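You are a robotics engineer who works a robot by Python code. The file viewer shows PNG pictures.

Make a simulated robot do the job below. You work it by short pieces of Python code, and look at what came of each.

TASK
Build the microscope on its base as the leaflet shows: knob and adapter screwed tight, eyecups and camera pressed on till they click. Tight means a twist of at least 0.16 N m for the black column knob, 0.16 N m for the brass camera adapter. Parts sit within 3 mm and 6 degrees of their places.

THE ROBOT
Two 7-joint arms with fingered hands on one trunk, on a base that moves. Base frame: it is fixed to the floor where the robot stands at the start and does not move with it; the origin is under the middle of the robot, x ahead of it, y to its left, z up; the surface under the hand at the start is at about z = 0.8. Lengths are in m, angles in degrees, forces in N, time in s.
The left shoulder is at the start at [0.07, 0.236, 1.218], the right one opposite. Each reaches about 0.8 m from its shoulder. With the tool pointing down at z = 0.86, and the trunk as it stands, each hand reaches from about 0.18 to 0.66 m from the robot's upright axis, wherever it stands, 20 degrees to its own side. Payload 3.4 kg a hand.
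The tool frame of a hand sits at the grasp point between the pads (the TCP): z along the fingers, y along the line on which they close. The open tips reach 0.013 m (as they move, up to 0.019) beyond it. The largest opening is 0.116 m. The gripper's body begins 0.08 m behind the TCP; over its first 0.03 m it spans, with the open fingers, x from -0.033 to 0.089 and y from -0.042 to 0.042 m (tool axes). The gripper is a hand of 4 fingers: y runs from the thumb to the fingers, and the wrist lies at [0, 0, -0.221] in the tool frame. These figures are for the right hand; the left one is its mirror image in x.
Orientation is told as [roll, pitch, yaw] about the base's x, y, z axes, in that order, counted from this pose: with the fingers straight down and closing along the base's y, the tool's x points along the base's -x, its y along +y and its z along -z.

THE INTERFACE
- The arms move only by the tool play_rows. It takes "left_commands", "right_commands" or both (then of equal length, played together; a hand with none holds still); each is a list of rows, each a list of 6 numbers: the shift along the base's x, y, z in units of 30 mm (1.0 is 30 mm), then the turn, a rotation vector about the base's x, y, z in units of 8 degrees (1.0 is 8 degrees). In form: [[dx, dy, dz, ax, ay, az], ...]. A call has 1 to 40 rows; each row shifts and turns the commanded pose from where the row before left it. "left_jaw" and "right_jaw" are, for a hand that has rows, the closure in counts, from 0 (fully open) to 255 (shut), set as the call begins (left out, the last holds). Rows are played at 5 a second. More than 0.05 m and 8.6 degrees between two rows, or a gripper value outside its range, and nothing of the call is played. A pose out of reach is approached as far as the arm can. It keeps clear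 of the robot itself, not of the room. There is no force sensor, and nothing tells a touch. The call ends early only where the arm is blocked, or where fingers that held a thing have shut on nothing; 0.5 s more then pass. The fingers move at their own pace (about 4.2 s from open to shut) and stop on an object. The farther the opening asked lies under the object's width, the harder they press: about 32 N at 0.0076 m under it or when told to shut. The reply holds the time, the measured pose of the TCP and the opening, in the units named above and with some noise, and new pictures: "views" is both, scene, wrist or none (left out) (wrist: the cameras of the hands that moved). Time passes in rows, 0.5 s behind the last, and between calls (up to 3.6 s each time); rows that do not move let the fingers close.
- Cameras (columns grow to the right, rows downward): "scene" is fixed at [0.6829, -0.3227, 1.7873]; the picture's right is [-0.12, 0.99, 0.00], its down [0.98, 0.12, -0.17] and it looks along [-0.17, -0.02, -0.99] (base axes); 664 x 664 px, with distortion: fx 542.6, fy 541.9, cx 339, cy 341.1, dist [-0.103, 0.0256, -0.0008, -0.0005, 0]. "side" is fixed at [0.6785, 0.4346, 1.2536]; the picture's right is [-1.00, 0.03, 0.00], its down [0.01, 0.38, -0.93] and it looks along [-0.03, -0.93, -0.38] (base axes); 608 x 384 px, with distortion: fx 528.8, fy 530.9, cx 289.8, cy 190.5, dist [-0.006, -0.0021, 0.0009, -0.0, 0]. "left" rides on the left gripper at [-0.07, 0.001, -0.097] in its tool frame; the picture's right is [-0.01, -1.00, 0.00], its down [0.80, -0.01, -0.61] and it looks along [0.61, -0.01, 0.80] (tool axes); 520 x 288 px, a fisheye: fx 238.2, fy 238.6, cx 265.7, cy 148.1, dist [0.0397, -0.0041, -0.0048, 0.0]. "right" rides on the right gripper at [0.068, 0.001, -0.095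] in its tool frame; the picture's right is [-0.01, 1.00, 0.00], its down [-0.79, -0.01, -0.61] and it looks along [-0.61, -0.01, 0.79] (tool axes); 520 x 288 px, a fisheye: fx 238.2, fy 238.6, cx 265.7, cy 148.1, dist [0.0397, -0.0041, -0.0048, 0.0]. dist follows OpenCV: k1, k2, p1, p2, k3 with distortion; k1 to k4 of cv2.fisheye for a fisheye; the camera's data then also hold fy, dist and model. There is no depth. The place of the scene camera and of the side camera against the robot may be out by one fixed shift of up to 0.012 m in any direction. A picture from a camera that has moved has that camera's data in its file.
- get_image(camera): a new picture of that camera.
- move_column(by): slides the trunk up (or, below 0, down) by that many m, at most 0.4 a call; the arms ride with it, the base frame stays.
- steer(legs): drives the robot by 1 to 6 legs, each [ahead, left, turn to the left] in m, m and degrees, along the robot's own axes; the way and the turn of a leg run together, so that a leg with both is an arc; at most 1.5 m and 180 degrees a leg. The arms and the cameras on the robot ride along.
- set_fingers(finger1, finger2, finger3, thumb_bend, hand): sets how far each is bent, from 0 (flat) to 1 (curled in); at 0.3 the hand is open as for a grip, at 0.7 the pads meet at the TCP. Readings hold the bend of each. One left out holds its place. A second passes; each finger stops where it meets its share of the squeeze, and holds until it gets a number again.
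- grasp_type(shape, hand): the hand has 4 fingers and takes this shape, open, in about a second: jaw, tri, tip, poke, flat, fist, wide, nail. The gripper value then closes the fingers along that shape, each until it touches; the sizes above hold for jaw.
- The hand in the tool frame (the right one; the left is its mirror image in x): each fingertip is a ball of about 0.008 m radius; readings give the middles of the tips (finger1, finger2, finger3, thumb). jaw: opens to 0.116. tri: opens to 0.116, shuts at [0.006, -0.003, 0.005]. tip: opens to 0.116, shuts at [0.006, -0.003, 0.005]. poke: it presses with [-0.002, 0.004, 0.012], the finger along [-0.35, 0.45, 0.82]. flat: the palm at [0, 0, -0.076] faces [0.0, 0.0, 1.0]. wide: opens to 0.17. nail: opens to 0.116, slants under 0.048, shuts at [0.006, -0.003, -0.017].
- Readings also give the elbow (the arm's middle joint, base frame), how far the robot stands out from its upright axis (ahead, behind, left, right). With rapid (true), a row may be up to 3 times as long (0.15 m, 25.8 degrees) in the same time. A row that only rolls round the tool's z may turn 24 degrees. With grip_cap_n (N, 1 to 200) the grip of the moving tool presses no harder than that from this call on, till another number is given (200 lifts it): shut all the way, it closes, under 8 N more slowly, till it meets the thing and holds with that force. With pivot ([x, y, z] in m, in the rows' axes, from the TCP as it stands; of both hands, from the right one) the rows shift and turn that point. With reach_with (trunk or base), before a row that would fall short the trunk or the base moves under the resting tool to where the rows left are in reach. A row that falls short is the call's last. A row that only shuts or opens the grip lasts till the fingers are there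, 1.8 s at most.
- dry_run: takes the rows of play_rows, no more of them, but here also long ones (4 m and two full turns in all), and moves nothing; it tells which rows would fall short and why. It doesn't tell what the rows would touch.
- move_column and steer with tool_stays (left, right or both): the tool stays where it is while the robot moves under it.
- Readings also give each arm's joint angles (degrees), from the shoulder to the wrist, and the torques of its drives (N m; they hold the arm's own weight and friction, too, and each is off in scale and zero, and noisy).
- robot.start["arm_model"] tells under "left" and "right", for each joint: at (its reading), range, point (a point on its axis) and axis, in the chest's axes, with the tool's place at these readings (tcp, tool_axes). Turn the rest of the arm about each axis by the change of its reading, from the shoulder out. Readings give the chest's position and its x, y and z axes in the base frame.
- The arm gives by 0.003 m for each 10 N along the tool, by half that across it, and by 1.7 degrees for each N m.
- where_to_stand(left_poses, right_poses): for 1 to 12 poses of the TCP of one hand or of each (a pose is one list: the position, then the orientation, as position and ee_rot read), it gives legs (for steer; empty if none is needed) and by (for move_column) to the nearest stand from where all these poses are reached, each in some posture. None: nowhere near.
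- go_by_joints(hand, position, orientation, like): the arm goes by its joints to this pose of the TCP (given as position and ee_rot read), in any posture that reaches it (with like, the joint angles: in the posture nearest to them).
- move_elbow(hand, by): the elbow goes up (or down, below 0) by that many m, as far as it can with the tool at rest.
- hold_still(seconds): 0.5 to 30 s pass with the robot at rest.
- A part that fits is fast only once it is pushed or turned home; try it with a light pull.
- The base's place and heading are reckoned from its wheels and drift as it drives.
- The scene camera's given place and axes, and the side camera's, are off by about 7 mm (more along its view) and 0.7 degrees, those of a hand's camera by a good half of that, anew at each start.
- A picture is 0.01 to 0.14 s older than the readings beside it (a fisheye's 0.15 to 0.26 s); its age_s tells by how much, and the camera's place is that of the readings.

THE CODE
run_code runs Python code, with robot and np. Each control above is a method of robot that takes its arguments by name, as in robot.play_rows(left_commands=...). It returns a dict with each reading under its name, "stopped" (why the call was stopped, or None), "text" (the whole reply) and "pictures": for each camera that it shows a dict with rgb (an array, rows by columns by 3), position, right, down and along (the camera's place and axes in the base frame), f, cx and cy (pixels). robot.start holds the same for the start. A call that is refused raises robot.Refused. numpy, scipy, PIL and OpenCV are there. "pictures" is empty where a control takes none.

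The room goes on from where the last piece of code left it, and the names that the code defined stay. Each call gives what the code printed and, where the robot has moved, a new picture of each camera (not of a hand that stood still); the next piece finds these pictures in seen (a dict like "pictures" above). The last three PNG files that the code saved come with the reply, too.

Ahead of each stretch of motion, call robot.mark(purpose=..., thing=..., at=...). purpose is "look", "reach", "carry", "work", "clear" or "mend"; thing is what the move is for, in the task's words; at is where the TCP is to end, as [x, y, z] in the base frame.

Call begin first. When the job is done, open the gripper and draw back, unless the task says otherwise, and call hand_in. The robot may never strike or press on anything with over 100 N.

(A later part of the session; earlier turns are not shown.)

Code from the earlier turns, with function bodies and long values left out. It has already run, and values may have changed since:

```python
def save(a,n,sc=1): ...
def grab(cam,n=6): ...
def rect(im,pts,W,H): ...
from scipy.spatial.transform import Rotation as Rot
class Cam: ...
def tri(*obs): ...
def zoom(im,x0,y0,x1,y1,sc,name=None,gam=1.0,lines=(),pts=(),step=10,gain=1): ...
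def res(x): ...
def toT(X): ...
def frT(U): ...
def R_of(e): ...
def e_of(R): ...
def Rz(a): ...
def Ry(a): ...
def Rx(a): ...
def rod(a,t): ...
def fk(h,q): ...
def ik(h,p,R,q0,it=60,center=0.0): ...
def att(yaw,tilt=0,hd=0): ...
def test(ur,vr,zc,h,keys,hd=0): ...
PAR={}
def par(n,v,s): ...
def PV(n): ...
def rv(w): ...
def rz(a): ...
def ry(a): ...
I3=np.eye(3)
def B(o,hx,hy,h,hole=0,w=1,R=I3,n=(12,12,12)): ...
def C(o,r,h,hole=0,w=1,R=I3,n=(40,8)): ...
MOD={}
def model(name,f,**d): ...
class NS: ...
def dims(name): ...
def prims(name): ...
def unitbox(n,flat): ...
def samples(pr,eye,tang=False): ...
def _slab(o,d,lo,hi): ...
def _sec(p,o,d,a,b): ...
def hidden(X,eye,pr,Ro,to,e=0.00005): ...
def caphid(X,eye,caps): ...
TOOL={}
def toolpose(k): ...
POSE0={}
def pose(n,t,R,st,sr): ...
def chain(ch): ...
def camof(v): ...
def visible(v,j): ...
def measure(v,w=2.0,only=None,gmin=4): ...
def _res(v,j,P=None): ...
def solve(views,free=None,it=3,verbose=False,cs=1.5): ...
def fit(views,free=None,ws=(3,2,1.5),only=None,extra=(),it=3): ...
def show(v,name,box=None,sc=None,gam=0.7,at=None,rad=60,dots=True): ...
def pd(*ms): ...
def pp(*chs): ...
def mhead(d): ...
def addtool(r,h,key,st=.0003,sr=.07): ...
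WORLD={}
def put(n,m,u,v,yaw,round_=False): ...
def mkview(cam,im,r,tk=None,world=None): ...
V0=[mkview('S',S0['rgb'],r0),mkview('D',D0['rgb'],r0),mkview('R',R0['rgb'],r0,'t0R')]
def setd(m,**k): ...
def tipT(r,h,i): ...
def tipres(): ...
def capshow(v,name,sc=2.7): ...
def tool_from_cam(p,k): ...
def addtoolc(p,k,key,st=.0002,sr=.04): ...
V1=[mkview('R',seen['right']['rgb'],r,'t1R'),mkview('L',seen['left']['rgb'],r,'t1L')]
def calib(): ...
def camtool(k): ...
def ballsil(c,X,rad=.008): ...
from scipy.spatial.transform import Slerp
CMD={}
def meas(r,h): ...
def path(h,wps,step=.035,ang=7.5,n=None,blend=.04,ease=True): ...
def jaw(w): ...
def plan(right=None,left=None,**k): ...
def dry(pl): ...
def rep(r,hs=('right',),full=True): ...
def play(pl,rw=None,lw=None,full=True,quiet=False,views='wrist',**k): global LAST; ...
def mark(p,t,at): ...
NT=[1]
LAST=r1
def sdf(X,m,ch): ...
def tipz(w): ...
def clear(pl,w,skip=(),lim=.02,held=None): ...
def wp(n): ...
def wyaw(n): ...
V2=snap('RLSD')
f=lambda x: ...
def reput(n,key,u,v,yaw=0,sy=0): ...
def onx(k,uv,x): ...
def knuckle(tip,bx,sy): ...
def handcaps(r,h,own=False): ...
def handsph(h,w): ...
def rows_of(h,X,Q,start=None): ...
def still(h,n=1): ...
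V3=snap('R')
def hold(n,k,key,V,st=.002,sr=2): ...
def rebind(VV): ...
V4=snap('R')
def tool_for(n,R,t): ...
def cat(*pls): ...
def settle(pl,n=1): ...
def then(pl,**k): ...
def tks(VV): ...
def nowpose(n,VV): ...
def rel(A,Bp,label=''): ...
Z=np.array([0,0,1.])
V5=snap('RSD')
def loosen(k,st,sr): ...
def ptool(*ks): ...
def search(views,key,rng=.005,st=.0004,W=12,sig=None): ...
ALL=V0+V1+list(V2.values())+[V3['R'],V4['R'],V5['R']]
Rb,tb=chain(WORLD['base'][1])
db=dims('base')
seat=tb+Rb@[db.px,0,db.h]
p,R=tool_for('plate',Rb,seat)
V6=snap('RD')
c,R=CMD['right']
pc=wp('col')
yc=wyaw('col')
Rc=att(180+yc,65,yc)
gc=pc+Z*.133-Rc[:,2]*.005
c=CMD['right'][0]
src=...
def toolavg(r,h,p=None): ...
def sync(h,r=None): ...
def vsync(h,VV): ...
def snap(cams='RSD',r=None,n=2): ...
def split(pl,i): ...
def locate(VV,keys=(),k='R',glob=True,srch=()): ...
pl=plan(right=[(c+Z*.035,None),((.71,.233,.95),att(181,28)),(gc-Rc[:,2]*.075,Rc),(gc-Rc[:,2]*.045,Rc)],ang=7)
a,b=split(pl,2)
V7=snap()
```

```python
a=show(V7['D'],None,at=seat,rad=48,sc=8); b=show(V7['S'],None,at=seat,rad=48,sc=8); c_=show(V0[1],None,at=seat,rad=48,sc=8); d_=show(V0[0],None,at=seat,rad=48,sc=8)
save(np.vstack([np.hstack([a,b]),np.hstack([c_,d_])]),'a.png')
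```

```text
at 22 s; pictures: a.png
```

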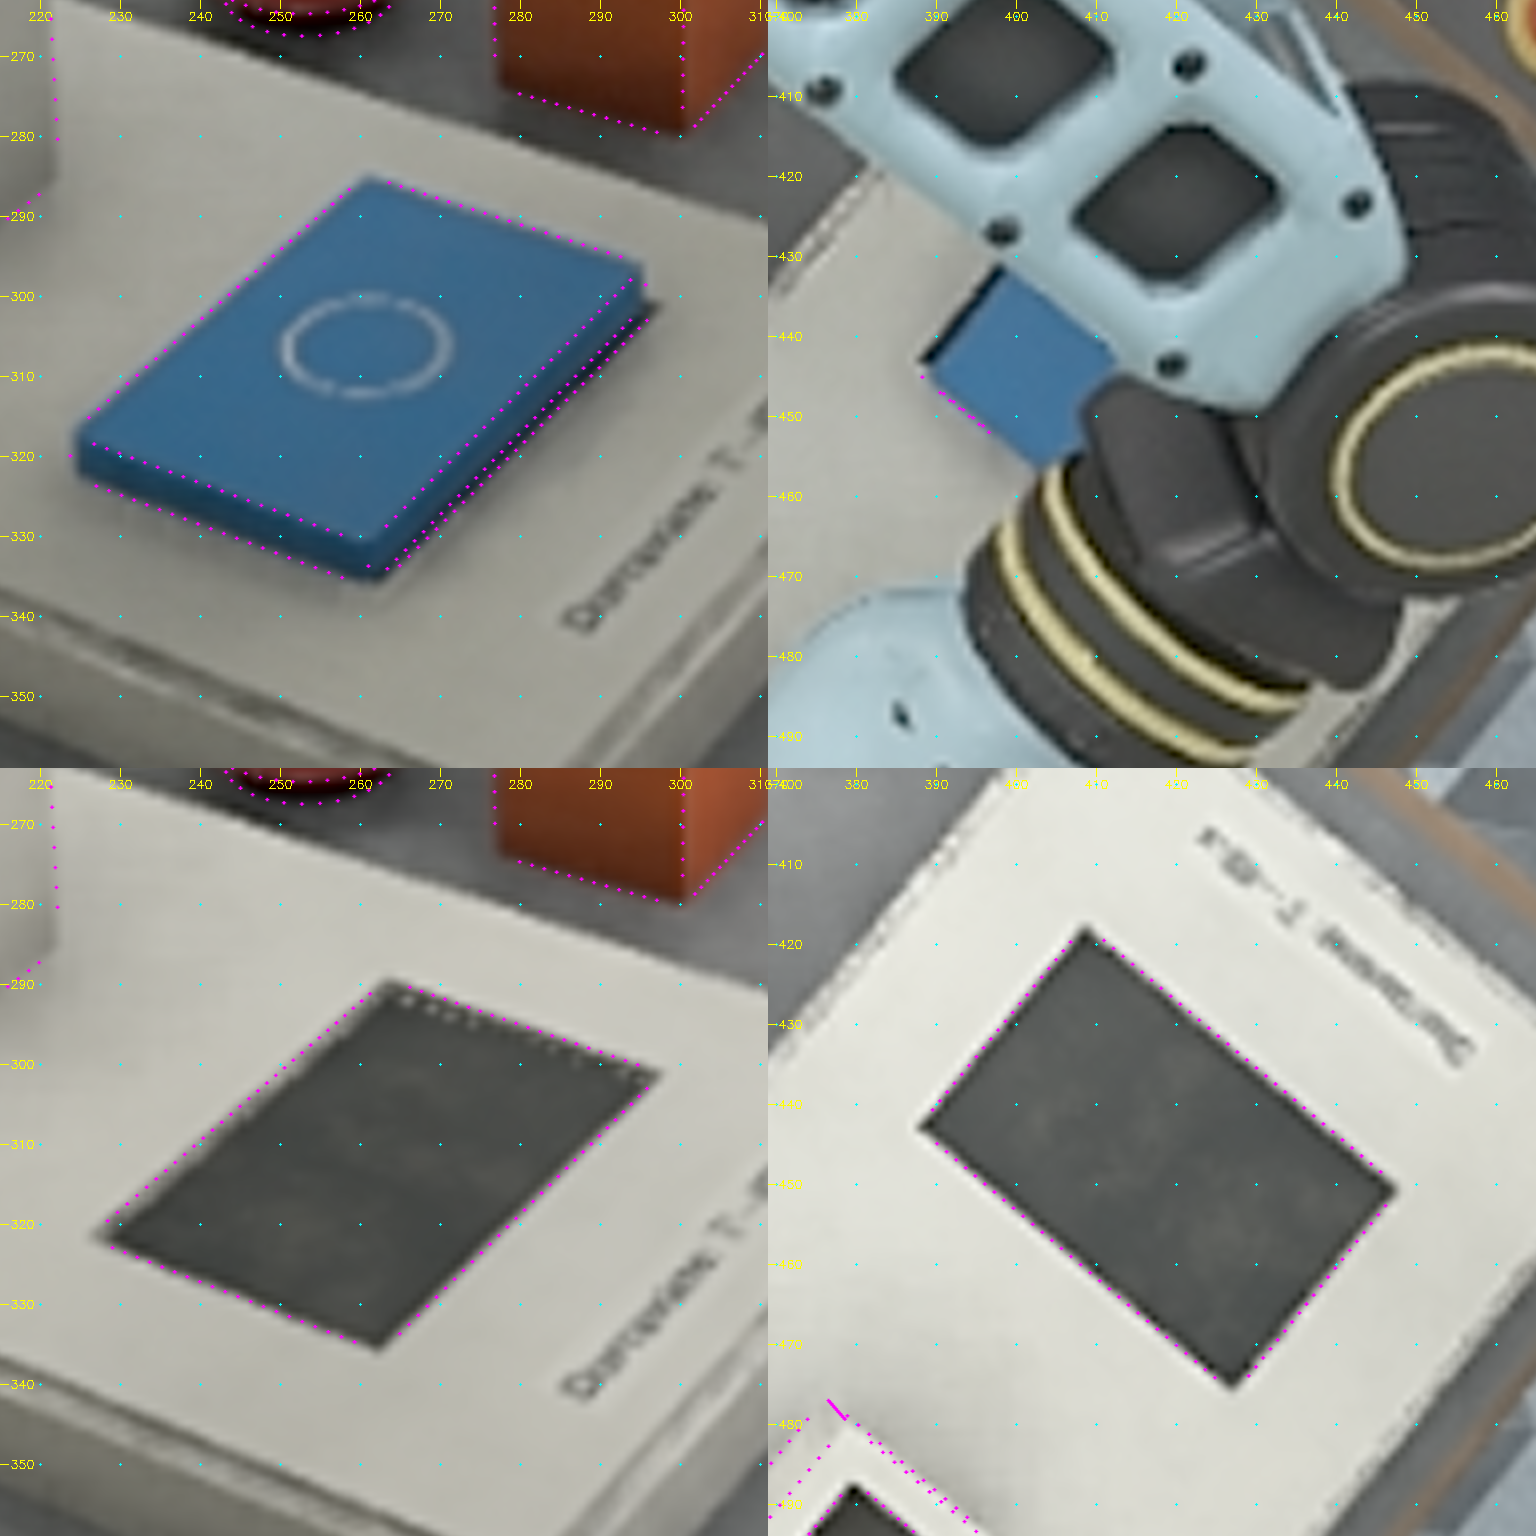

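```python
src=r'''
def line(h,p,R=None,fr=(.3,.6,.85,1)):
    p0,R0=CMD[h]; R=R0 if R is None else R; fr=np.array(fr)
    return {h:(p0+np.outer(fr,np.array(p)-p0),Slerp([0,1],Rot.from_matrix([R0,R]))(fr).as_matrix())}
def path(h,wps,step=.035,ang=7.5,n=None,blend=.04,s0=.008,s1=.006):
    P=[CMD[h][0]]; Q=[CMD[h][1]]
    for p,R in wps: P.append(np.array(p,float) if p is not None else P[-1]); Q.append(R if R is not None else Q[-1])
    P=np.array(P); Qr=Rot.from_matrix(np.array(Q))
    c=[max(np.linalg.norm(P[i+1]-P[i])/step,np.degrees((Qr[i+1]*Qr[i].inv()).magnitude())/ang,1e-3) for i in range(len(P)-1)]
    s=np.r_[0,np.cumsum(c)]
    def ws(N): i=np.arange(N); return np.minimum(1,np.minimum(s0/step*1.55**i,s1/step*1.8**i[::-1]))
    N=n or next(N for N in range(1,200) if ws(N).sum()>=s[-1]); w=ws(N)
    t=np.minimum(np.cumsum(w)/w.sum()*s[-1],s[-1]); t[-1]=s[-1]
    X=np.stack([np.interp(t,s,P[:,i]) for i in range(3)],1)
    for i in range(1,len(P)-1):
        v0=(P[i]-P[i-1])/c[i-1]; v1=(P[i+1]-P[i])/c[i]; b=min(c[i-1]/2,c[i]/2,blend/max(np.linalg.norm(v0),np.linalg.norm(v1),1e-9))
        if b>1e-6: X+=np.outer(np.maximum(b-np.abs(t-s[i]),0)**2/(4*b),v1-v0)
    return X,Slerp(s,Qr)(t).as_matrix()
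'''
open('h6.py','w').write(src); exec(src)
vsync('right',V7); pc=wp('col'); yc=wyaw('col'); Rc=att(180+yc,65,yc); gc=pc+Z*.133-Rc[:,2]*.005
pl=plan(right=[(gc,Rc)],step=.015,s0=.01); clear(pl,.05); r=play(settle(pl,2))
r=play(still('right',2),rw=0,grip_cap_n=25)
V8=snap(); V8['D']['mask']=[(0,0,608,130)]; hold('col','R','g_col',V8['R']); rebind(V8); locate(V8,['g_col'],glob=False); pp(('g_col',),V8['R']['W']['col'][1])
show(V8['R'],'a.png')
```

```text
vsync [-1.23 -0.3   0.06] [-0.02 -0.15 -0.1 ]
right clear: ['col-tip 10.1mm@2.2']
right t=23.4 cmd [887.6 234.8 935.7] err [0.6 0.4 0.4] rot [ 0.04 -0.1  -0.03] w=49.7 | cam err [ 0.2   0.27 -1.23] [-0.11 -0.15  0.12] 
   q [86.4, 7.2, -120.6, 89.5, -164.7, 73.2, 27.1] tau [13.12, -0.28, 5.41, -0.87, -0.63, 0.31, -0.06] elbow [ 0.6396 -0.0288  1.1894] chest [0.2913 0.2093 1.2198]
   tips [[19.1, 33.0, 5.2], [-18.6, 32.7, 4.9], [-19.9, -32.4, 4.5], [19.1, -33.3, 5.0]] [0.53, 0.53, 0.53, 0.53]
right t=25.3 cmd [887.6 234.8 935.7] err [0.9 0.4 0.6] rot [-0.04 -0.2  -0.11] w=25.4 | cam err [ 0.58  0.26 -1.04] [-0.19 -0.15  0.11] 
   q [86.5, 7.2, -120.6, 89.4, -164.7, 73.2, 27.0] tau [13.13, -0.84, 5.62, -0.57, -0.71, 0.37, 0.04] elbow [ 0.6396 -0.0288  1.1894] chest [0.2915 0.2093 1.2197]
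   tips [[19.1, 19.6, 4.1], [-19.0, 20.2, 4.1], [-19.5, -19.3, 4.3], [19.1, -18.4, 4.0]] [0.62, 0.62, 0.62, 0.61]
search t8R [-0.3 -0.3 -2.1] score 0.46 median 0.16 n 282
n 333 median |r| 0.35 outl 0.0
t8R [-1.22  0.29 -0.49 -0.02 -0.03  0.02]
('g_col',) [-120.39    0.02   60.68] [-178.97   65.19   -0.38] sd [0.79 0.09 0.41 0.27 0.06 0.13]
('t8R', 'g_col') [891.73 235.14 800.26] [0.29 0.   2.09] sd [0.79 0.09 0.41 0.27 0.06 0.13]
at 25 s; pictures: scene, right, side, a.png
```

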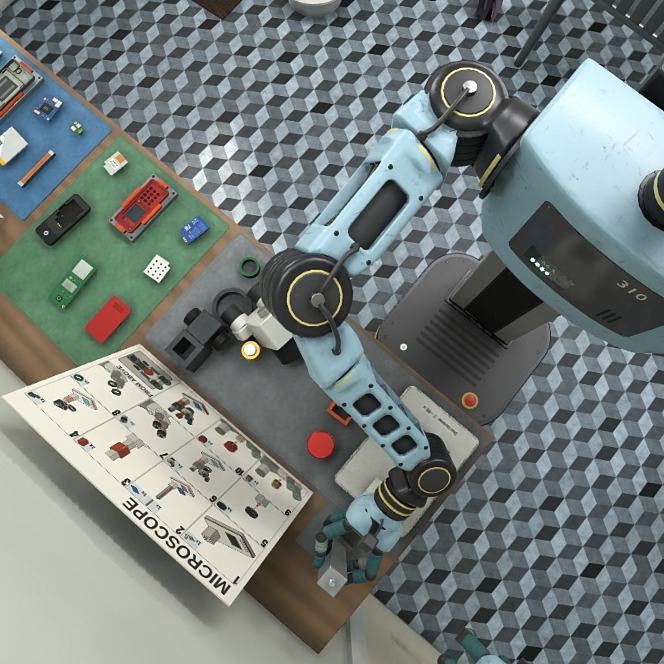

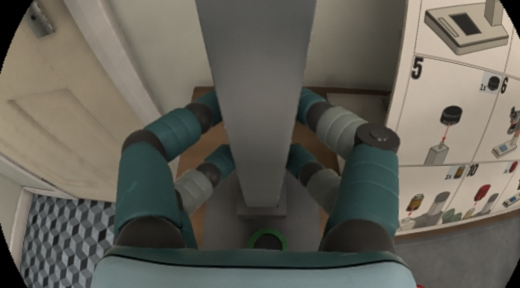

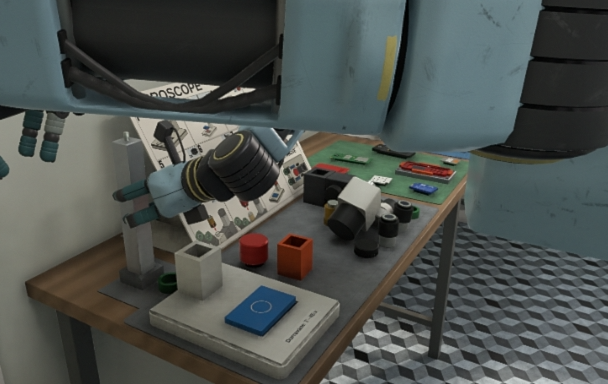

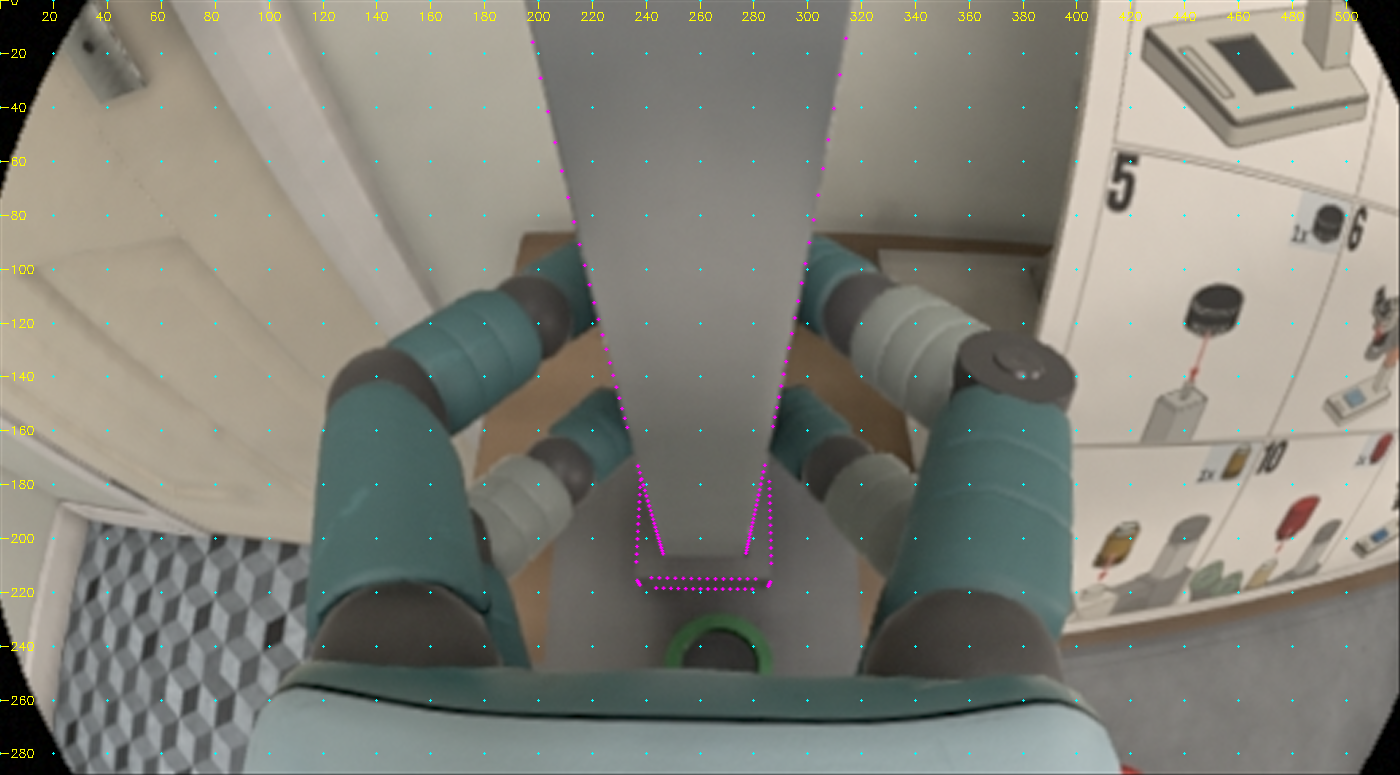

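```python
PV('p_leaf')[:2]=PAR['p_leaf']['m'][:2]=[.850,-.063]; POSE0['p_leaf']=Rz(2.3)
c,R=CMD['right']; aside=np.array([.81,.08,1.04]); mark('carry','column',aside)
r=play(line('right',c+Z*.05,None,(.08,.22,.42,.68,1)))
p2=wp('cup2')
pl=plan(right=[((.87,.21,1.035),None),(aside,None)],left=[((p2[0],p2[1]+.02,.98),att(1)),((p2[0],p2[1],.91),att(1))],step=.028,s0=.015,blend=.03)
clear(pl,{'right':.025,'left':.038},lim=.03); dry(then(pl,left=[(p2+Z*.015,None)],right=[(None,None)]))
```

```text
right t=26.8 cmd [887.6 234.8 985.7] err [ 1.7 -0.8  0.1] rot [0.08 0.   0.06] w=25.5 | cam err [ 2.35 -0.95 -0.95] [-0.01  0.07  0.04] 
   q [92.1, 10.1, -116.9, 95.3, -159.8, 74.9, 22.9] tau [15.06, 0.64, 6.8, -0.93, -1.15, 0.51, -0.01] elbow [ 0.6417 -0.0416  1.22  ] chest [0.2917 0.2093 1.2197]
   tips [[19.1, 19.6, 4.1], [-19.0, 20.2, 4.1], [-19.5, -19.3, 4.3], [19.1, -18.4, 4.0]] [0.62, 0.62, 0.62, 0.61]
right clear: ['hold-held 29.5mm@0.0', 'leaf-held 23.1mm@5.8']
left clear: ['base-tip 21.6mm@13.0']
20 rows every row is in reach
left fingertips at the last pose, as now bent (base frame): [[0.857, -0.256, 0.812], [0.825, -0.236, 0.812], [0.796, -0.281, 0.812], [0.828, -0.302, 0.812]]
right fingertips at the last pose, as now bent (base frame): [[0.721, -0.402, 1.056], [0.708, -0.394, 1.021], [0.727, -0.361, 1.021], [0.741, -0.369, 1.056]]
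at 27 s; pictures: scene, right, side
```

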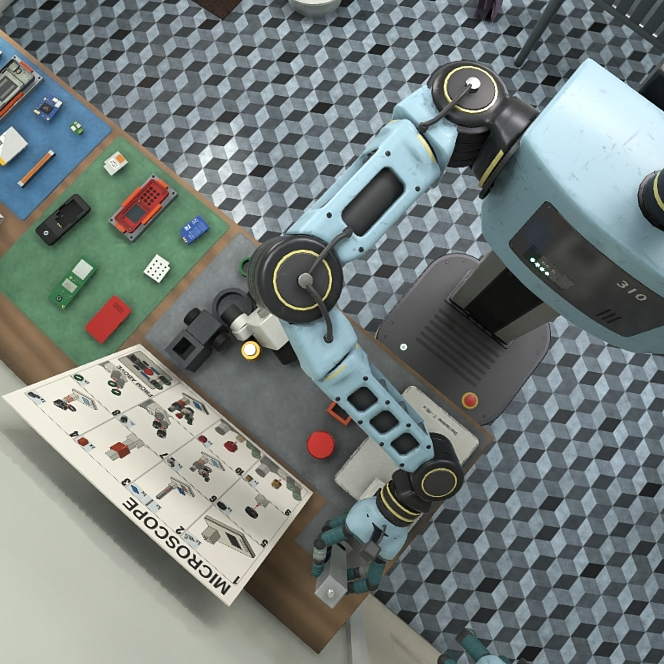

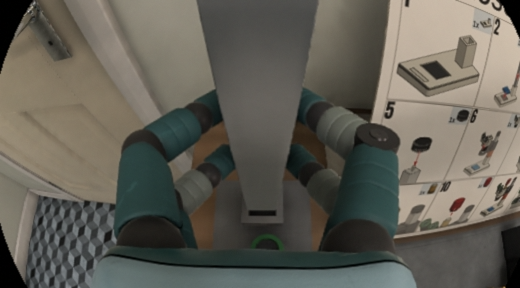

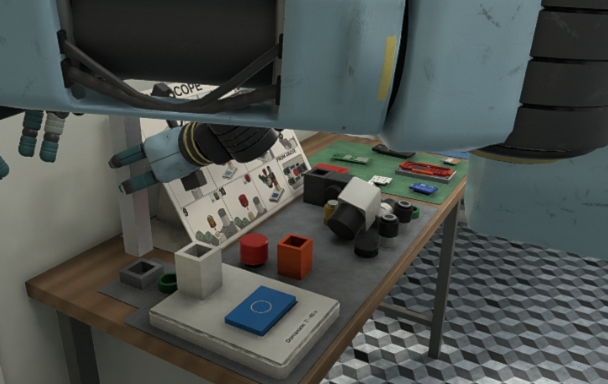

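```python
def both(pr,pl_,dr=0,dl=0):
    out={}; N=max(len(pr['right'][0])+dr,len(pl_['left'][0])+dl)
    for h,p,d in (('right',pr,dr),('left',pl_,dl)):
        X,Q=p[h]; X=np.concatenate([[CMD[h][0]],X]); Q=np.concatenate([[CMD[h][1]],Q]); i=np.clip(np.arange(N)+1-d,0,len(X)-1); out[h]=(X[i],Q[i])
    return out
def apart(pl,wr,wl):
    a=handsph('right',wr)[0]; b=handsph('left',wl)[0]; o=[]
    for i in range(len(pl['right'][0])):
        A=a[:,:3]@pl['right'][1][i].T+pl['right'][0][i]; Bq=b[:,:3]@pl['left'][1][i].T+pl['left'][0][i]
        o.append((np.linalg.norm(A[:,None]-Bq[None],axis=2)-a[:,3:]-b[:,3]).min())
    print('apart',np.round(np.array(o)*1000)); return min(o)
model('hold',lambda d:[B([0,0,0],d.a,d.a,d.h,.0155,n=(14,14,4))],a=(24.1,1),h=(19.6,1))
for v in ALL: measure(v,1.5,only=('hold',))
pl=both(plan(right=[((.865,.21,1.035),None),(aside,None)],step=.028,s0=.015,blend=.03),plan(left=[((p2[0]+.005,p2[1]+.025,.985),att(1)),((p2[0],p2[1],.91),att(1))],step=.028,s0=.012,blend=.03),0,3)
assert apart(pl,.025,.038)>.035
mark('reach','green eyecup behind the socket',p2+Z*.015)
r=play(settle(pl,3))
V9=snap('LSD'); V9['D']['mask']=[(0,0,608,130)]; locate({'L':V9['L']},k='L'); calib(); pp(WORLD['cup2'][1]); pd('cup')
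show(V9['L'],'a.png')
```

```text
apart [115. 114. 121. 127. 133. 132. 133. 128. 116. 102.  86.  77.  73.  73.  69.  65.]
right t=31.5 cmd [ 810.   80. 1040.] err [ 1.2  0.1 -0.2] rot [ 0.13 -0.1   0.05] w=25.8 | cam err [ 1.13 -0.07 -2.74] [ 0.08  0.07 -0.06] 
   q [113.9, 42.0, -131.7, 135.0, -163.9, 76.2, 27.1] tau [10.7, -1.22, 6.01, -1.2, -1.13, 0.7, 0.03] elbow [ 0.5775 -0.1875  1.2881] chest [0.2911 0.2074 1.2169]
   tips [[19.1, 19.6, 4.1], [-19.2, 20.2, 4.0], [-19.5, -19.3, 4.3], [19.1, -18.4, 4.0]] [0.62, 0.62, 0.62, 0.61]
left t=31.5 cmd [837.4 228.3 910. ] err [ 1.3 -0.5  0.6] rot [ 0.2 -0.1 -0.2] w=37.2 | cam err [ 0.75 -0.79  0.39] [ 0.14 -0.17 -0.23] 
   q [79.5, 3.7, -89.2, 55.7, -99.2, 84.1, -38.6] tau [17.59, -1.66, 6.76, 0.84, -0.03, 0.0, -0.05] elbow [0.6203 0.4434 1.1688] chest [0.2911 0.2074 1.2169]
   tips [[-18.9, 27.5, 4.3], [18.8, 27.1, 4.5], [19.4, -27.2, 5.4], [-19.6, -26.9, 4.9]] [0.57, 0.57, 0.57, 0.57]
search t9L [-0.  -0.6 -0. ] score 0.48 median 0.20 n 733
n 678 median |r| 0.51 outl 0.01
n 20977 median |r| 0.31 outl 0.01
t9L [-0.33 -0.52 -0.1  -0.    0.    0.04]
cS [-11.52   1.41  -1.73   0.31  -0.     1.01] [0.5  0.48 0.74 0.02 0.02 0.06]
cD [-14.76  -9.4   -5.26   0.14   0.19   0.08] [0.84 0.75 0.41 0.01 0.02 0.06]
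cR [  5.97   3.18 -10.9   -0.1   -0.41  -0.56] [0.27 0.29 0.31 0.04 0.04 0.06]
cL [-2.83 -2.29  1.72 -0.14  0.13 -0.19] [0.38 0.42 0.42 0.1  0.11 0.11]
drift0 [-6.47 -7.74  0.    0.    0.    0.57] [0.53 0.86 0.   0.   0.   0.06]
('tab', 'p_cup2') [837.27 228.31 801.7 ] [-0.  0.  0.] sd [0.36 0.39 0.   0.   0.   0.  ]
cup r=18.84(0.04) h=14.25(0.10) i=14.09(0.03)
at 32 s; pictures: scene, right, left, side, a.png
```

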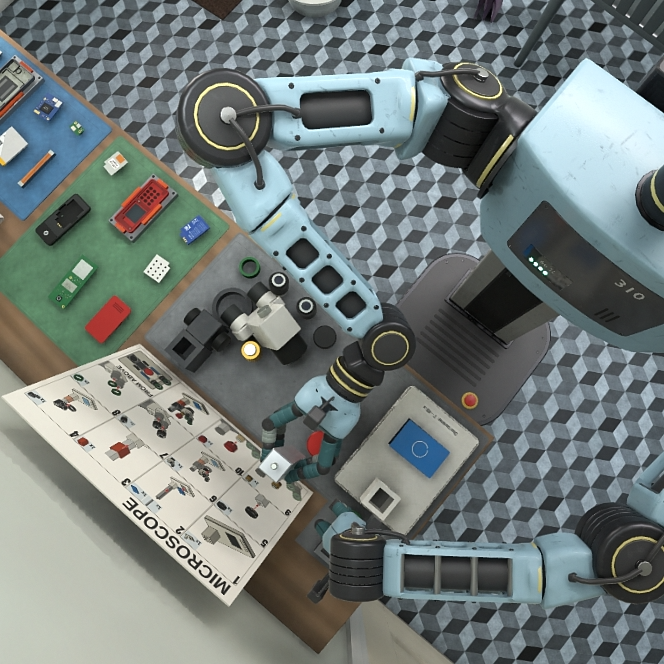

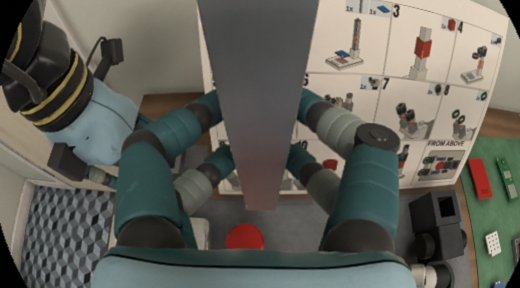

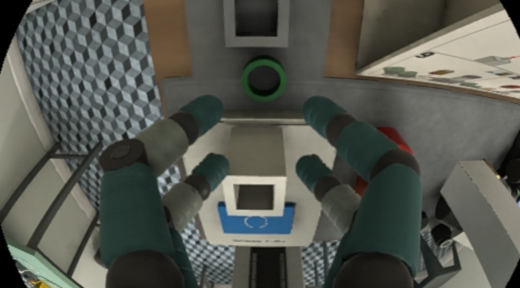

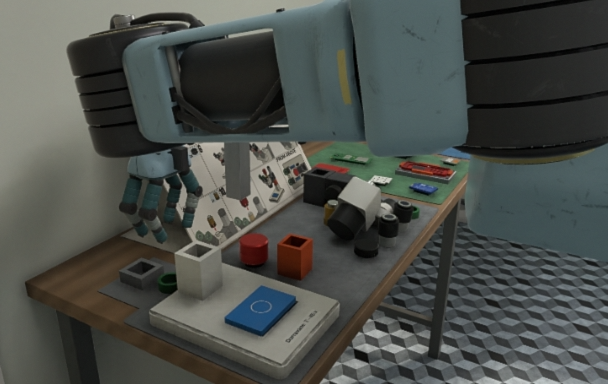

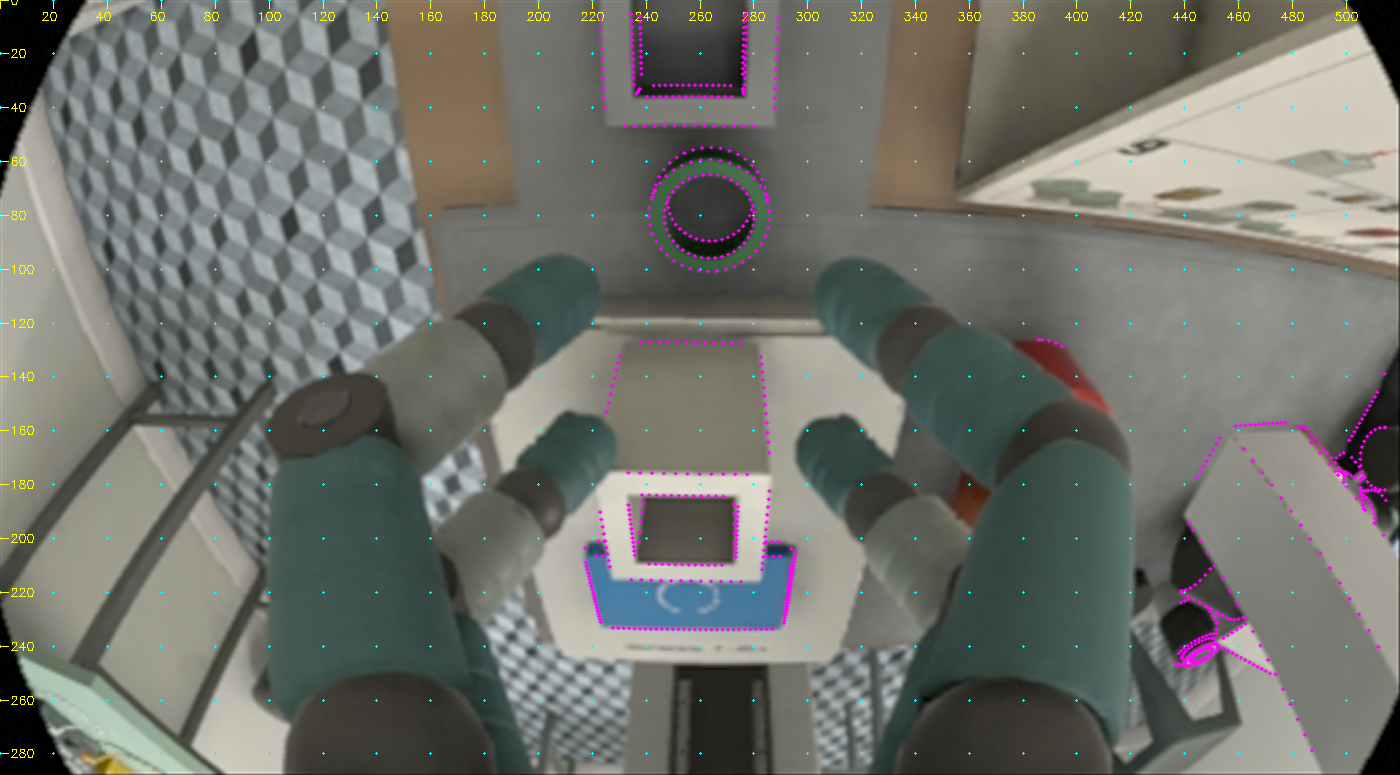

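```python
MODB=MOD['base']
def nopatch(v):
    for j,(m,ch) in enumerate(v['objs']):
        if m=='base' and j in v['meas']:
            k=v['meas'][j][0]<288; v['meas'][j]=tuple(a[k] for a in v['meas'][j])
            if k.sum()<3: v['meas'].pop(j)
_measure=measure
def measure(v,*a,**k):
    _measure(v,*a,**k)
    if any(m=='plate' and 'p_base' in ch for m,ch in v['objs']): nopatch(v)
for v in V7.values(): nopatch(v)
PAR['p_plate2']['s'][2:5]=0; PV('p_plate2')[2:5]=[dims('base').h,0,0]
ALL+= [V9['S'],V9['D']]; fit(list(V9.values()),tks(V9)+['p_plate2','g_col'],ws=(2,1.5)); pp(('p_plate2',),('g_col',)); pd('base'); ptool('t9R')
vsync('left',V9); p2=wp('cup2')
pl=plan(left=[(p2+Z*.0148,att(1))],step=.016,s0=.008,s1=.004); clear(pl,.038,lim=.012)
r=play(settle(pl,4))
V10=snap('L'); locate(V10,k='L',glob=False); print(toolpose('t10L')[1]-p2); show(V10['L'],'a.png')
```

```text
n 1066 median |r| 0.52 outl 0.02
('p_plate2',) [-108.06    2.62   21.5 ] [-0.    0.    0.99] sd [0.05 0.06 0.   0.   0.   0.09]
('g_col',) [-118.95    0.23   58.74] [-175.7    64.09   -3.82] sd [0.68 0.72 0.7  0.22 0.14 0.15]
base h=21.50(0.07) so=23.09(0.03) si=14.86(0.03) sh=84.63(0.10) px=-109.83(0.11) pa=28.96(0.04) pb=44.85(0.05)
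t9R [-0.05 -0.03  0.28  0.   -0.    0.  ]
vsync [ 0.43 -1.08  0.32] [ 0.13 -0.29 -0.18]
left clear: ['base-mid 9.1mm@9.0', 'hold-tip 3.4mm@9.0', 'cup2-tip 6.1mm@7.8', 'table-tip 1.8mm@9.0']
left t=34.2 cmd [837.3 228.3 816.5] err [ 0.4  1.1 -0.1] rot [ 0.2  0.  -0.2] w=37.2 | cam err [-1.64  1.75  0.02] [ 0.18  0.03 -0.16] 
   q [70.8, -1.9, -92.9, 42.7, -102.0, 74.5, -44.2] tau [16.44, -2.27, 5.33, 1.05, 0.03, -0.07, -0.03] elbow [0.6102 0.4182 1.1286] chest [0.2911 0.2073 1.2169]
   tips [[-18.9, 27.5, 4.3], [18.8, 27.1, 4.5], [19.4, -27.2, 5.4], [-19.6, -26.9, 4.9]] [0.57, 0.57, 0.57, 0.57]
search t10L [-0.  -0.   0.3] score 0.38 median 0.13 n 439
n 385 median |r| 0.64 outl 0.01
t10L [ 0.03 -0.01  0.21 -0.12 -0.11  0.08]
[-0.0006  0.0014  0.015 ]
at 34 s; pictures: scene, left, side, a.png
```

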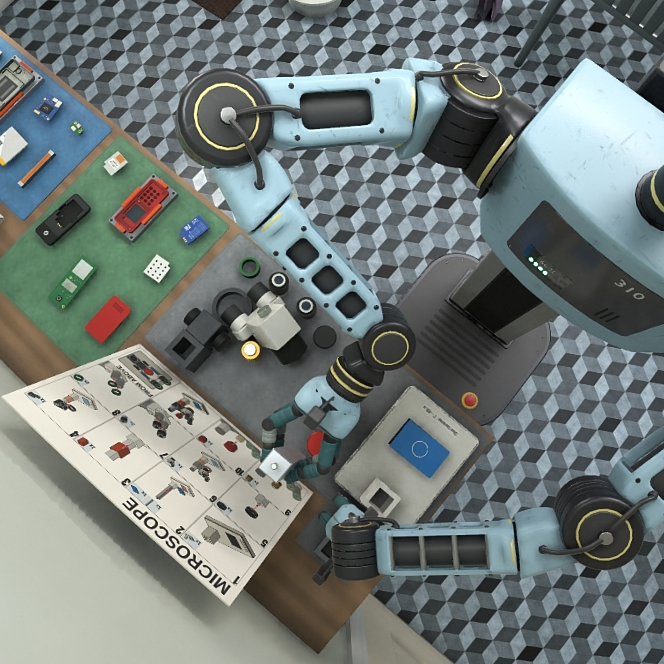

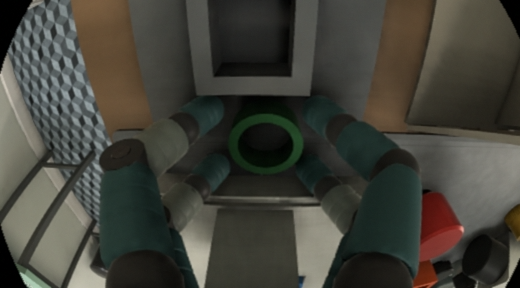

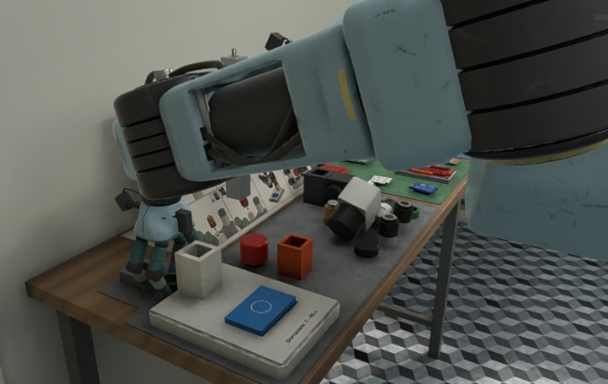

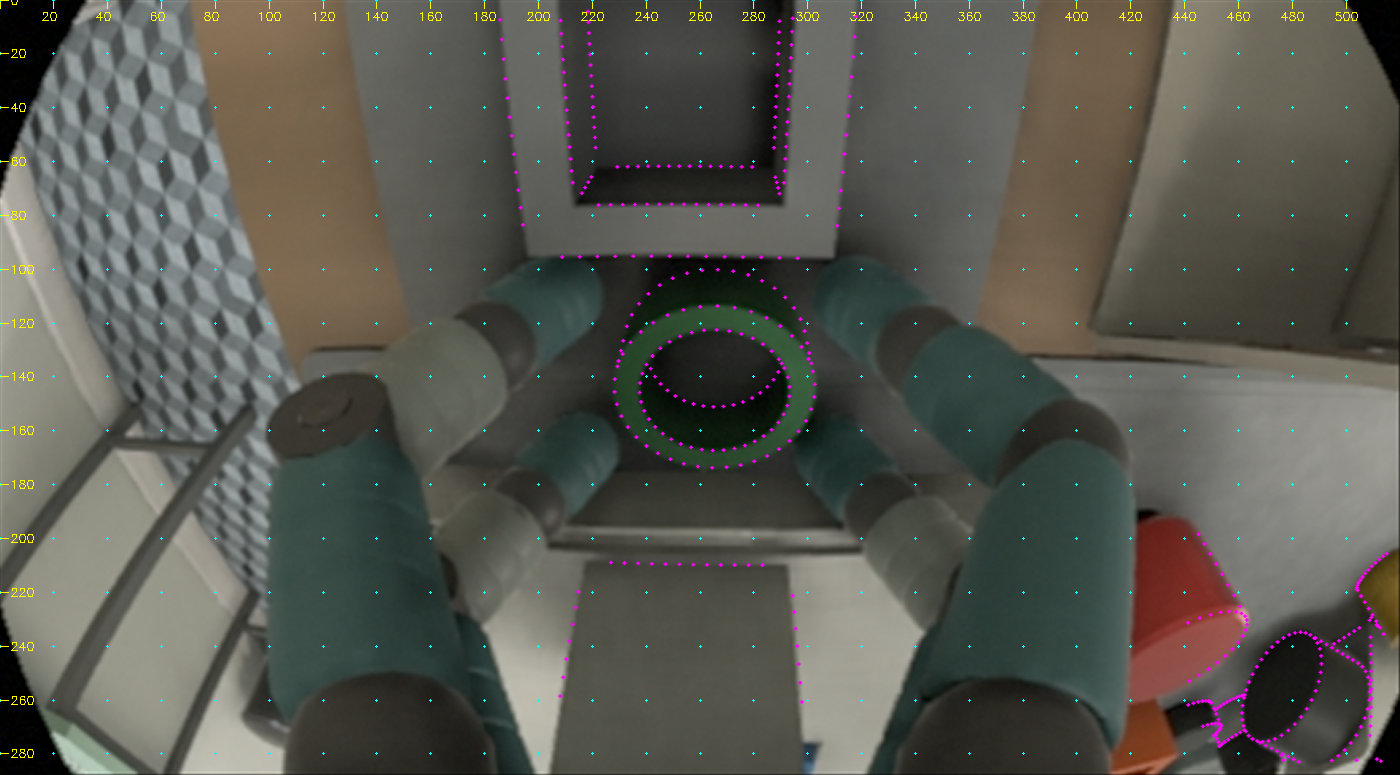

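```python
ALL.append(V10['L'])
c,R=CMD['left']
r=play({'left':(np.array([c+[.0005,-.0012,0]]*6),np.array([R]*6))},lw=0,grip_cap_n=10)
V11=snap('L'); hold('cup2','L','g_cup2',V11['L']); rebind(V11); locate(V11,['g_cup2'],k='L',glob=False,srch=['g_cup2']); pp(('g_cup2',)); show(V11['L'],'a.png')
```

```text
left t=36.0 cmd [837.8 227.1 816.5] err [ 0.5  3.  -1. ] rot [ 0.2  0.  -0.2] w=15.7 | cam err [0.4  1.25 0.74] [ 0.03  0.04 -0.24] 
   q [70.8, -2.6, -92.9, 41.5, -101.9, 74.4, -44.6] tau [17.06, -2.05, 5.33, 1.22, 0.06, -0.05, 0.01] elbow [0.6081 0.4155 1.126 ] chest [0.2911 0.2073 1.2169]
   tips [[-18.1, 15.5, 4.9], [19.3, 13.1, 2.9], [18.8, -17.5, 4.5], [-18.7, -10.2, 2.9]] [0.66, 0.67, 0.64, 0.66]
search g_cup2 [-0.   0.9 -0.6] score 0.28 median 0.06 n 55
search t11L [-0.3 -0.6  0.3] score 0.37 median 0.16 n 338
n 356 median |r| 0.56 outl 0.02
t11L [-0.14 -0.64  0.43 -0.03 -0.11  0.12]
('g_cup2',) [ 0.53  0.11 13.61] [179.1    0.06 179.22] sd [0.57 0.19 0.57 0.99 0.6  2.  ]
at 36 s; pictures: scene, left, side, a.png
```

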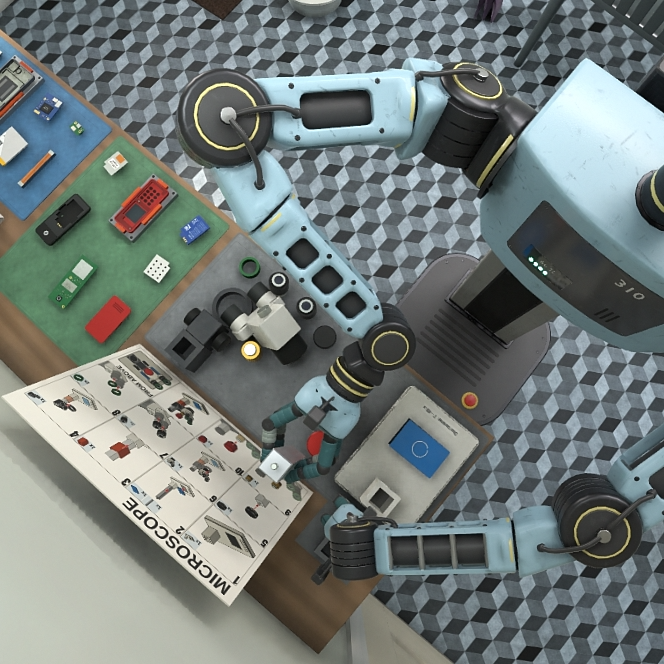

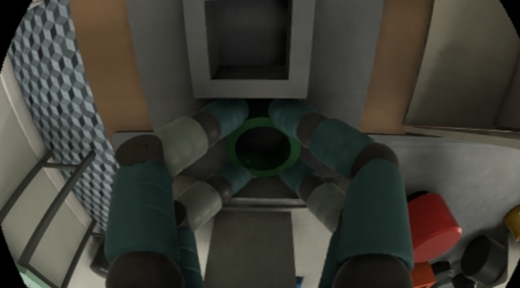

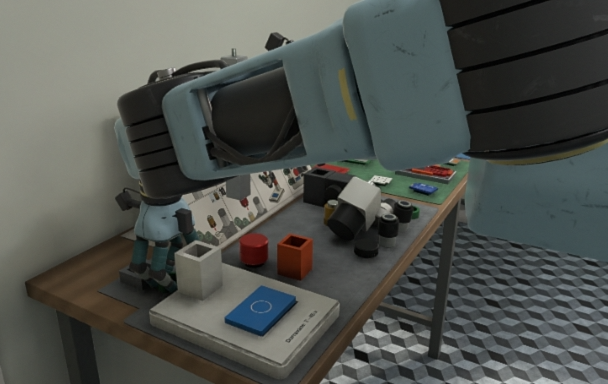

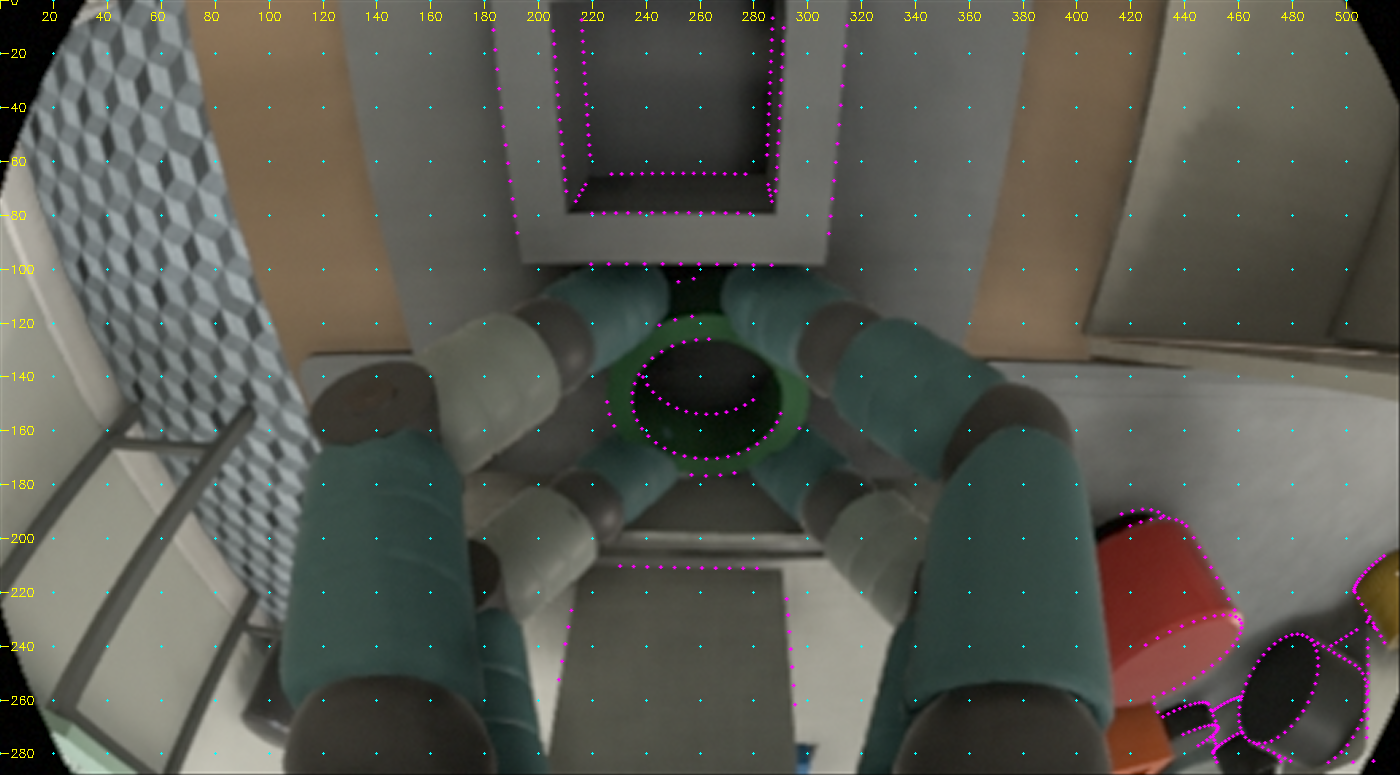

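```python
c,R=CMD['left']; park=np.array([.80,.48,1.17]); mark('carry','green eyecup behind the socket',park)
pL=plan(left=[(c+Z*.14,None),(park,None)],step=.03,s0=.004,s1=.01,blend=.04); clear(pL,.016,lim=.012)
a,b=split(pL,7); r=play(a,grip_cap_n=6)
Rb,tb=chain(WORLD['base'][1]); db=dims('base'); sock=tb+Z*db.sh
sync('right'); p,R=tool_for('col',Rb,sock+Z*.006); print(p,np.degrees(Rot.from_matrix(R@CMD['right'][1].T).as_rotvec()))
pR=plan(right=[(p+[0,-.012,.014],R),(p,R)],step=.025,s1=.003,blend=.015); clear(pR,.025)
print(len(b['left'][0]),len(pR['right'][0]))
```

```text
left clear: ['base-mid 9.5mm@0.0', 'hold-held 11.8mm@0.0', 'hold-mid 2.7mm@0.0', 'table-held 0.9mm@0.0', 'table-tip 1.8mm@0.0']
left t=38.1 cmd [837.6 228.5 933. ] err [0.6 1.8 1. ] rot [-0.1  0.2 -0.2] w=17.6 | cam err [0.38 2.   1.67] [-0.3   0.35 -0.14] 
   q [81.8, 4.9, -88.2, 57.5, -97.4, 86.4, -38.2] tau [18.09, -2.04, 6.97, 0.97, 0.03, 0.01, -0.03] elbow [0.6233 0.4485 1.1774] chest [0.2913 0.2074 1.2169]
   tips [[-18.1, 15.5, 4.9], [18.8, 14.4, 3.8], [18.8, -16.5, 3.5], [-19.2, -13.8, 3.5]] [0.66, 0.65, 0.64, 0.65]
[0.7712 0.2376 1.0249] [-2.021   0.7017 -0.5511]
right clear: ['base-held 6.0mm@11.0']
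13 11
at 38 s; pictures: scene, left, side
```

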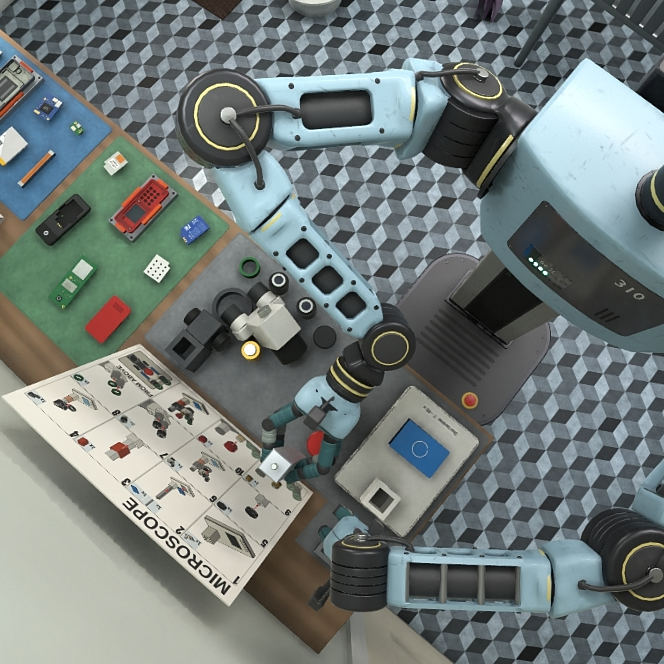

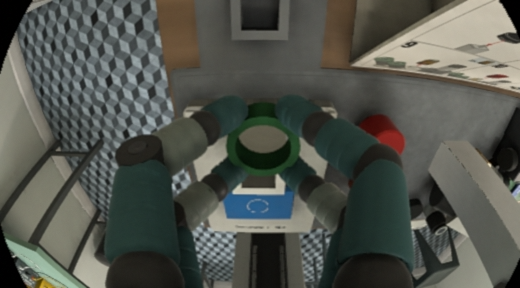

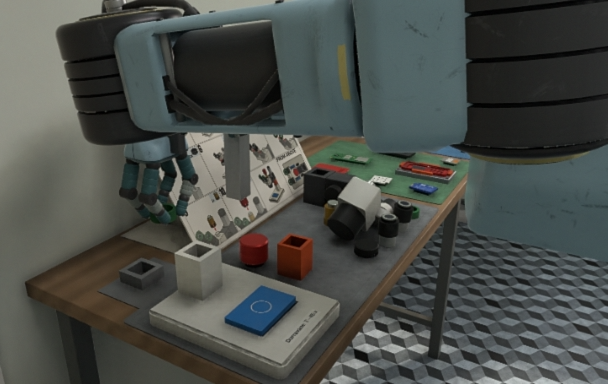

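```python
ALL=[v for v in ALL if v is not V9['S'] and v is not V9['D']]
for v in (V9['L'],V10['L']): v['skip']=('col',); measure(v,1.5)
PV('g_col')[:]=PAR['g_col']['m']
V12=snap('RSD'); locate(V12,['g_col'],glob=False,srch=['g_col']); pp(V12['R']['W']['col'][1])
p,R=tool_for('col',Rb,sock+Z*.006); dR=np.degrees(Rot.from_matrix(R@CMD['right'][1].T).as_rotvec()); print(p,dR)
show(V12['R'],'a.png')
assert np.abs(dR).max()<1.6
pR=plan(right=[(p+[0,-.012,.014],R),(p,R)],step=.025,s1=.003,blend=.015)
pl=both(pR,b,3,0); assert apart(pl,.025,.016)>.04
mark('carry','column',p); r=play(settle(pl,4))
V13=snap('RSD'); locate(V13,['g_col'],glob=False); rel(nowpose('col',V13),(Rb,sock))
show(V13['R'],'a.png'); save(np.hstack([show(V13['D'],None,(160,60,240,310),4),show(V13['S'],None,(345,465,445,565),10)]),'b.png')
```

```text
search g_col [1.2 0.9 0.3] score 0.25 median 0.11 n 102
search t12R [-0.6 -0.9  0.3] score 0.49 median 0.22 n 462
n 579 median |r| 0.35 outl 0.03
t12R [-0.33 -0.69  0.25  0.02  0.04 -0.03]
('t12R', 'g_col') [814.6   80.43 905.91] [0.86 0.32 1.65] sd [0.26 0.1  0.18 0.27 0.05 0.13]
[0.7678 0.234  1.025 ] [-0.8611 -0.2925 -0.6584]
apart [ 68.  80.  97. 107. 117. 124. 129. 136. 145. 155. 174. 189. 198. 197.]
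right t=43.1 cmd [ 767.8  234.  1025. ] err [ 0.2 -0.3  0.6] rot [0.19 0.07 0.31] w=25.4 | cam err [ 0.04 -0.51 -0.36] [0.09 0.18 0.26] 
   q [103.5, 7.3, -118.1, 120.4, -149.6, 94.4, 34.7] tau [12.09, 1.42, 5.81, -0.86, -1.11, 0.86, -0.02] elbow [ 0.6347 -0.0271  1.2703] chest [0.2913 0.2089 1.2185]
   tips [[19.1, 19.6, 4.1], [-19.2, 20.2, 4.0], [-19.4, -19.7, 4.2], [19.1, -18.4, 4.0]] [0.62, 0.62, 0.62, 0.61]
left t=43.1 cmd [ 800.  480. 1170.] err [0.5 1.2 1.3] rot [-0.1  0.3 -0.2] w=17.1 | cam err [1.3  1.17 2.62] [-0.33  0.41 -0.14] 
   q [111.4, 44.4, -89.8, 79.2, -77.3, 107.6, -54.0] tau [14.43, -2.09, 7.77, -0.7, 0.03, -0.07, -0.02] elbow [0.5473 0.6243 1.2972] chest [0.2913 0.2089 1.2185]
   tips [[-18.1, 15.5, 4.9], [18.8, 14.4, 3.8], [18.8, -16.5, 3.5], [-19.2, -13.8, 3.5]] [0.66, 0.65, 0.65, 0.65]
search t13R [-1.8 -0.3 -0.3] score 0.47 median 0.21 n 960
n 1046 median |r| 0.42 outl 0.01
t13R [-1.7  -0.58 -0.62 -0.02 -0.01  0.03]
 rel mm [-2.29 -1.28  5.78] deg [-0.24  0.18 -0.03] axis [0.18 0.24]
at 43 s; pictures: scene, right, left, side, a.png, b.png
```

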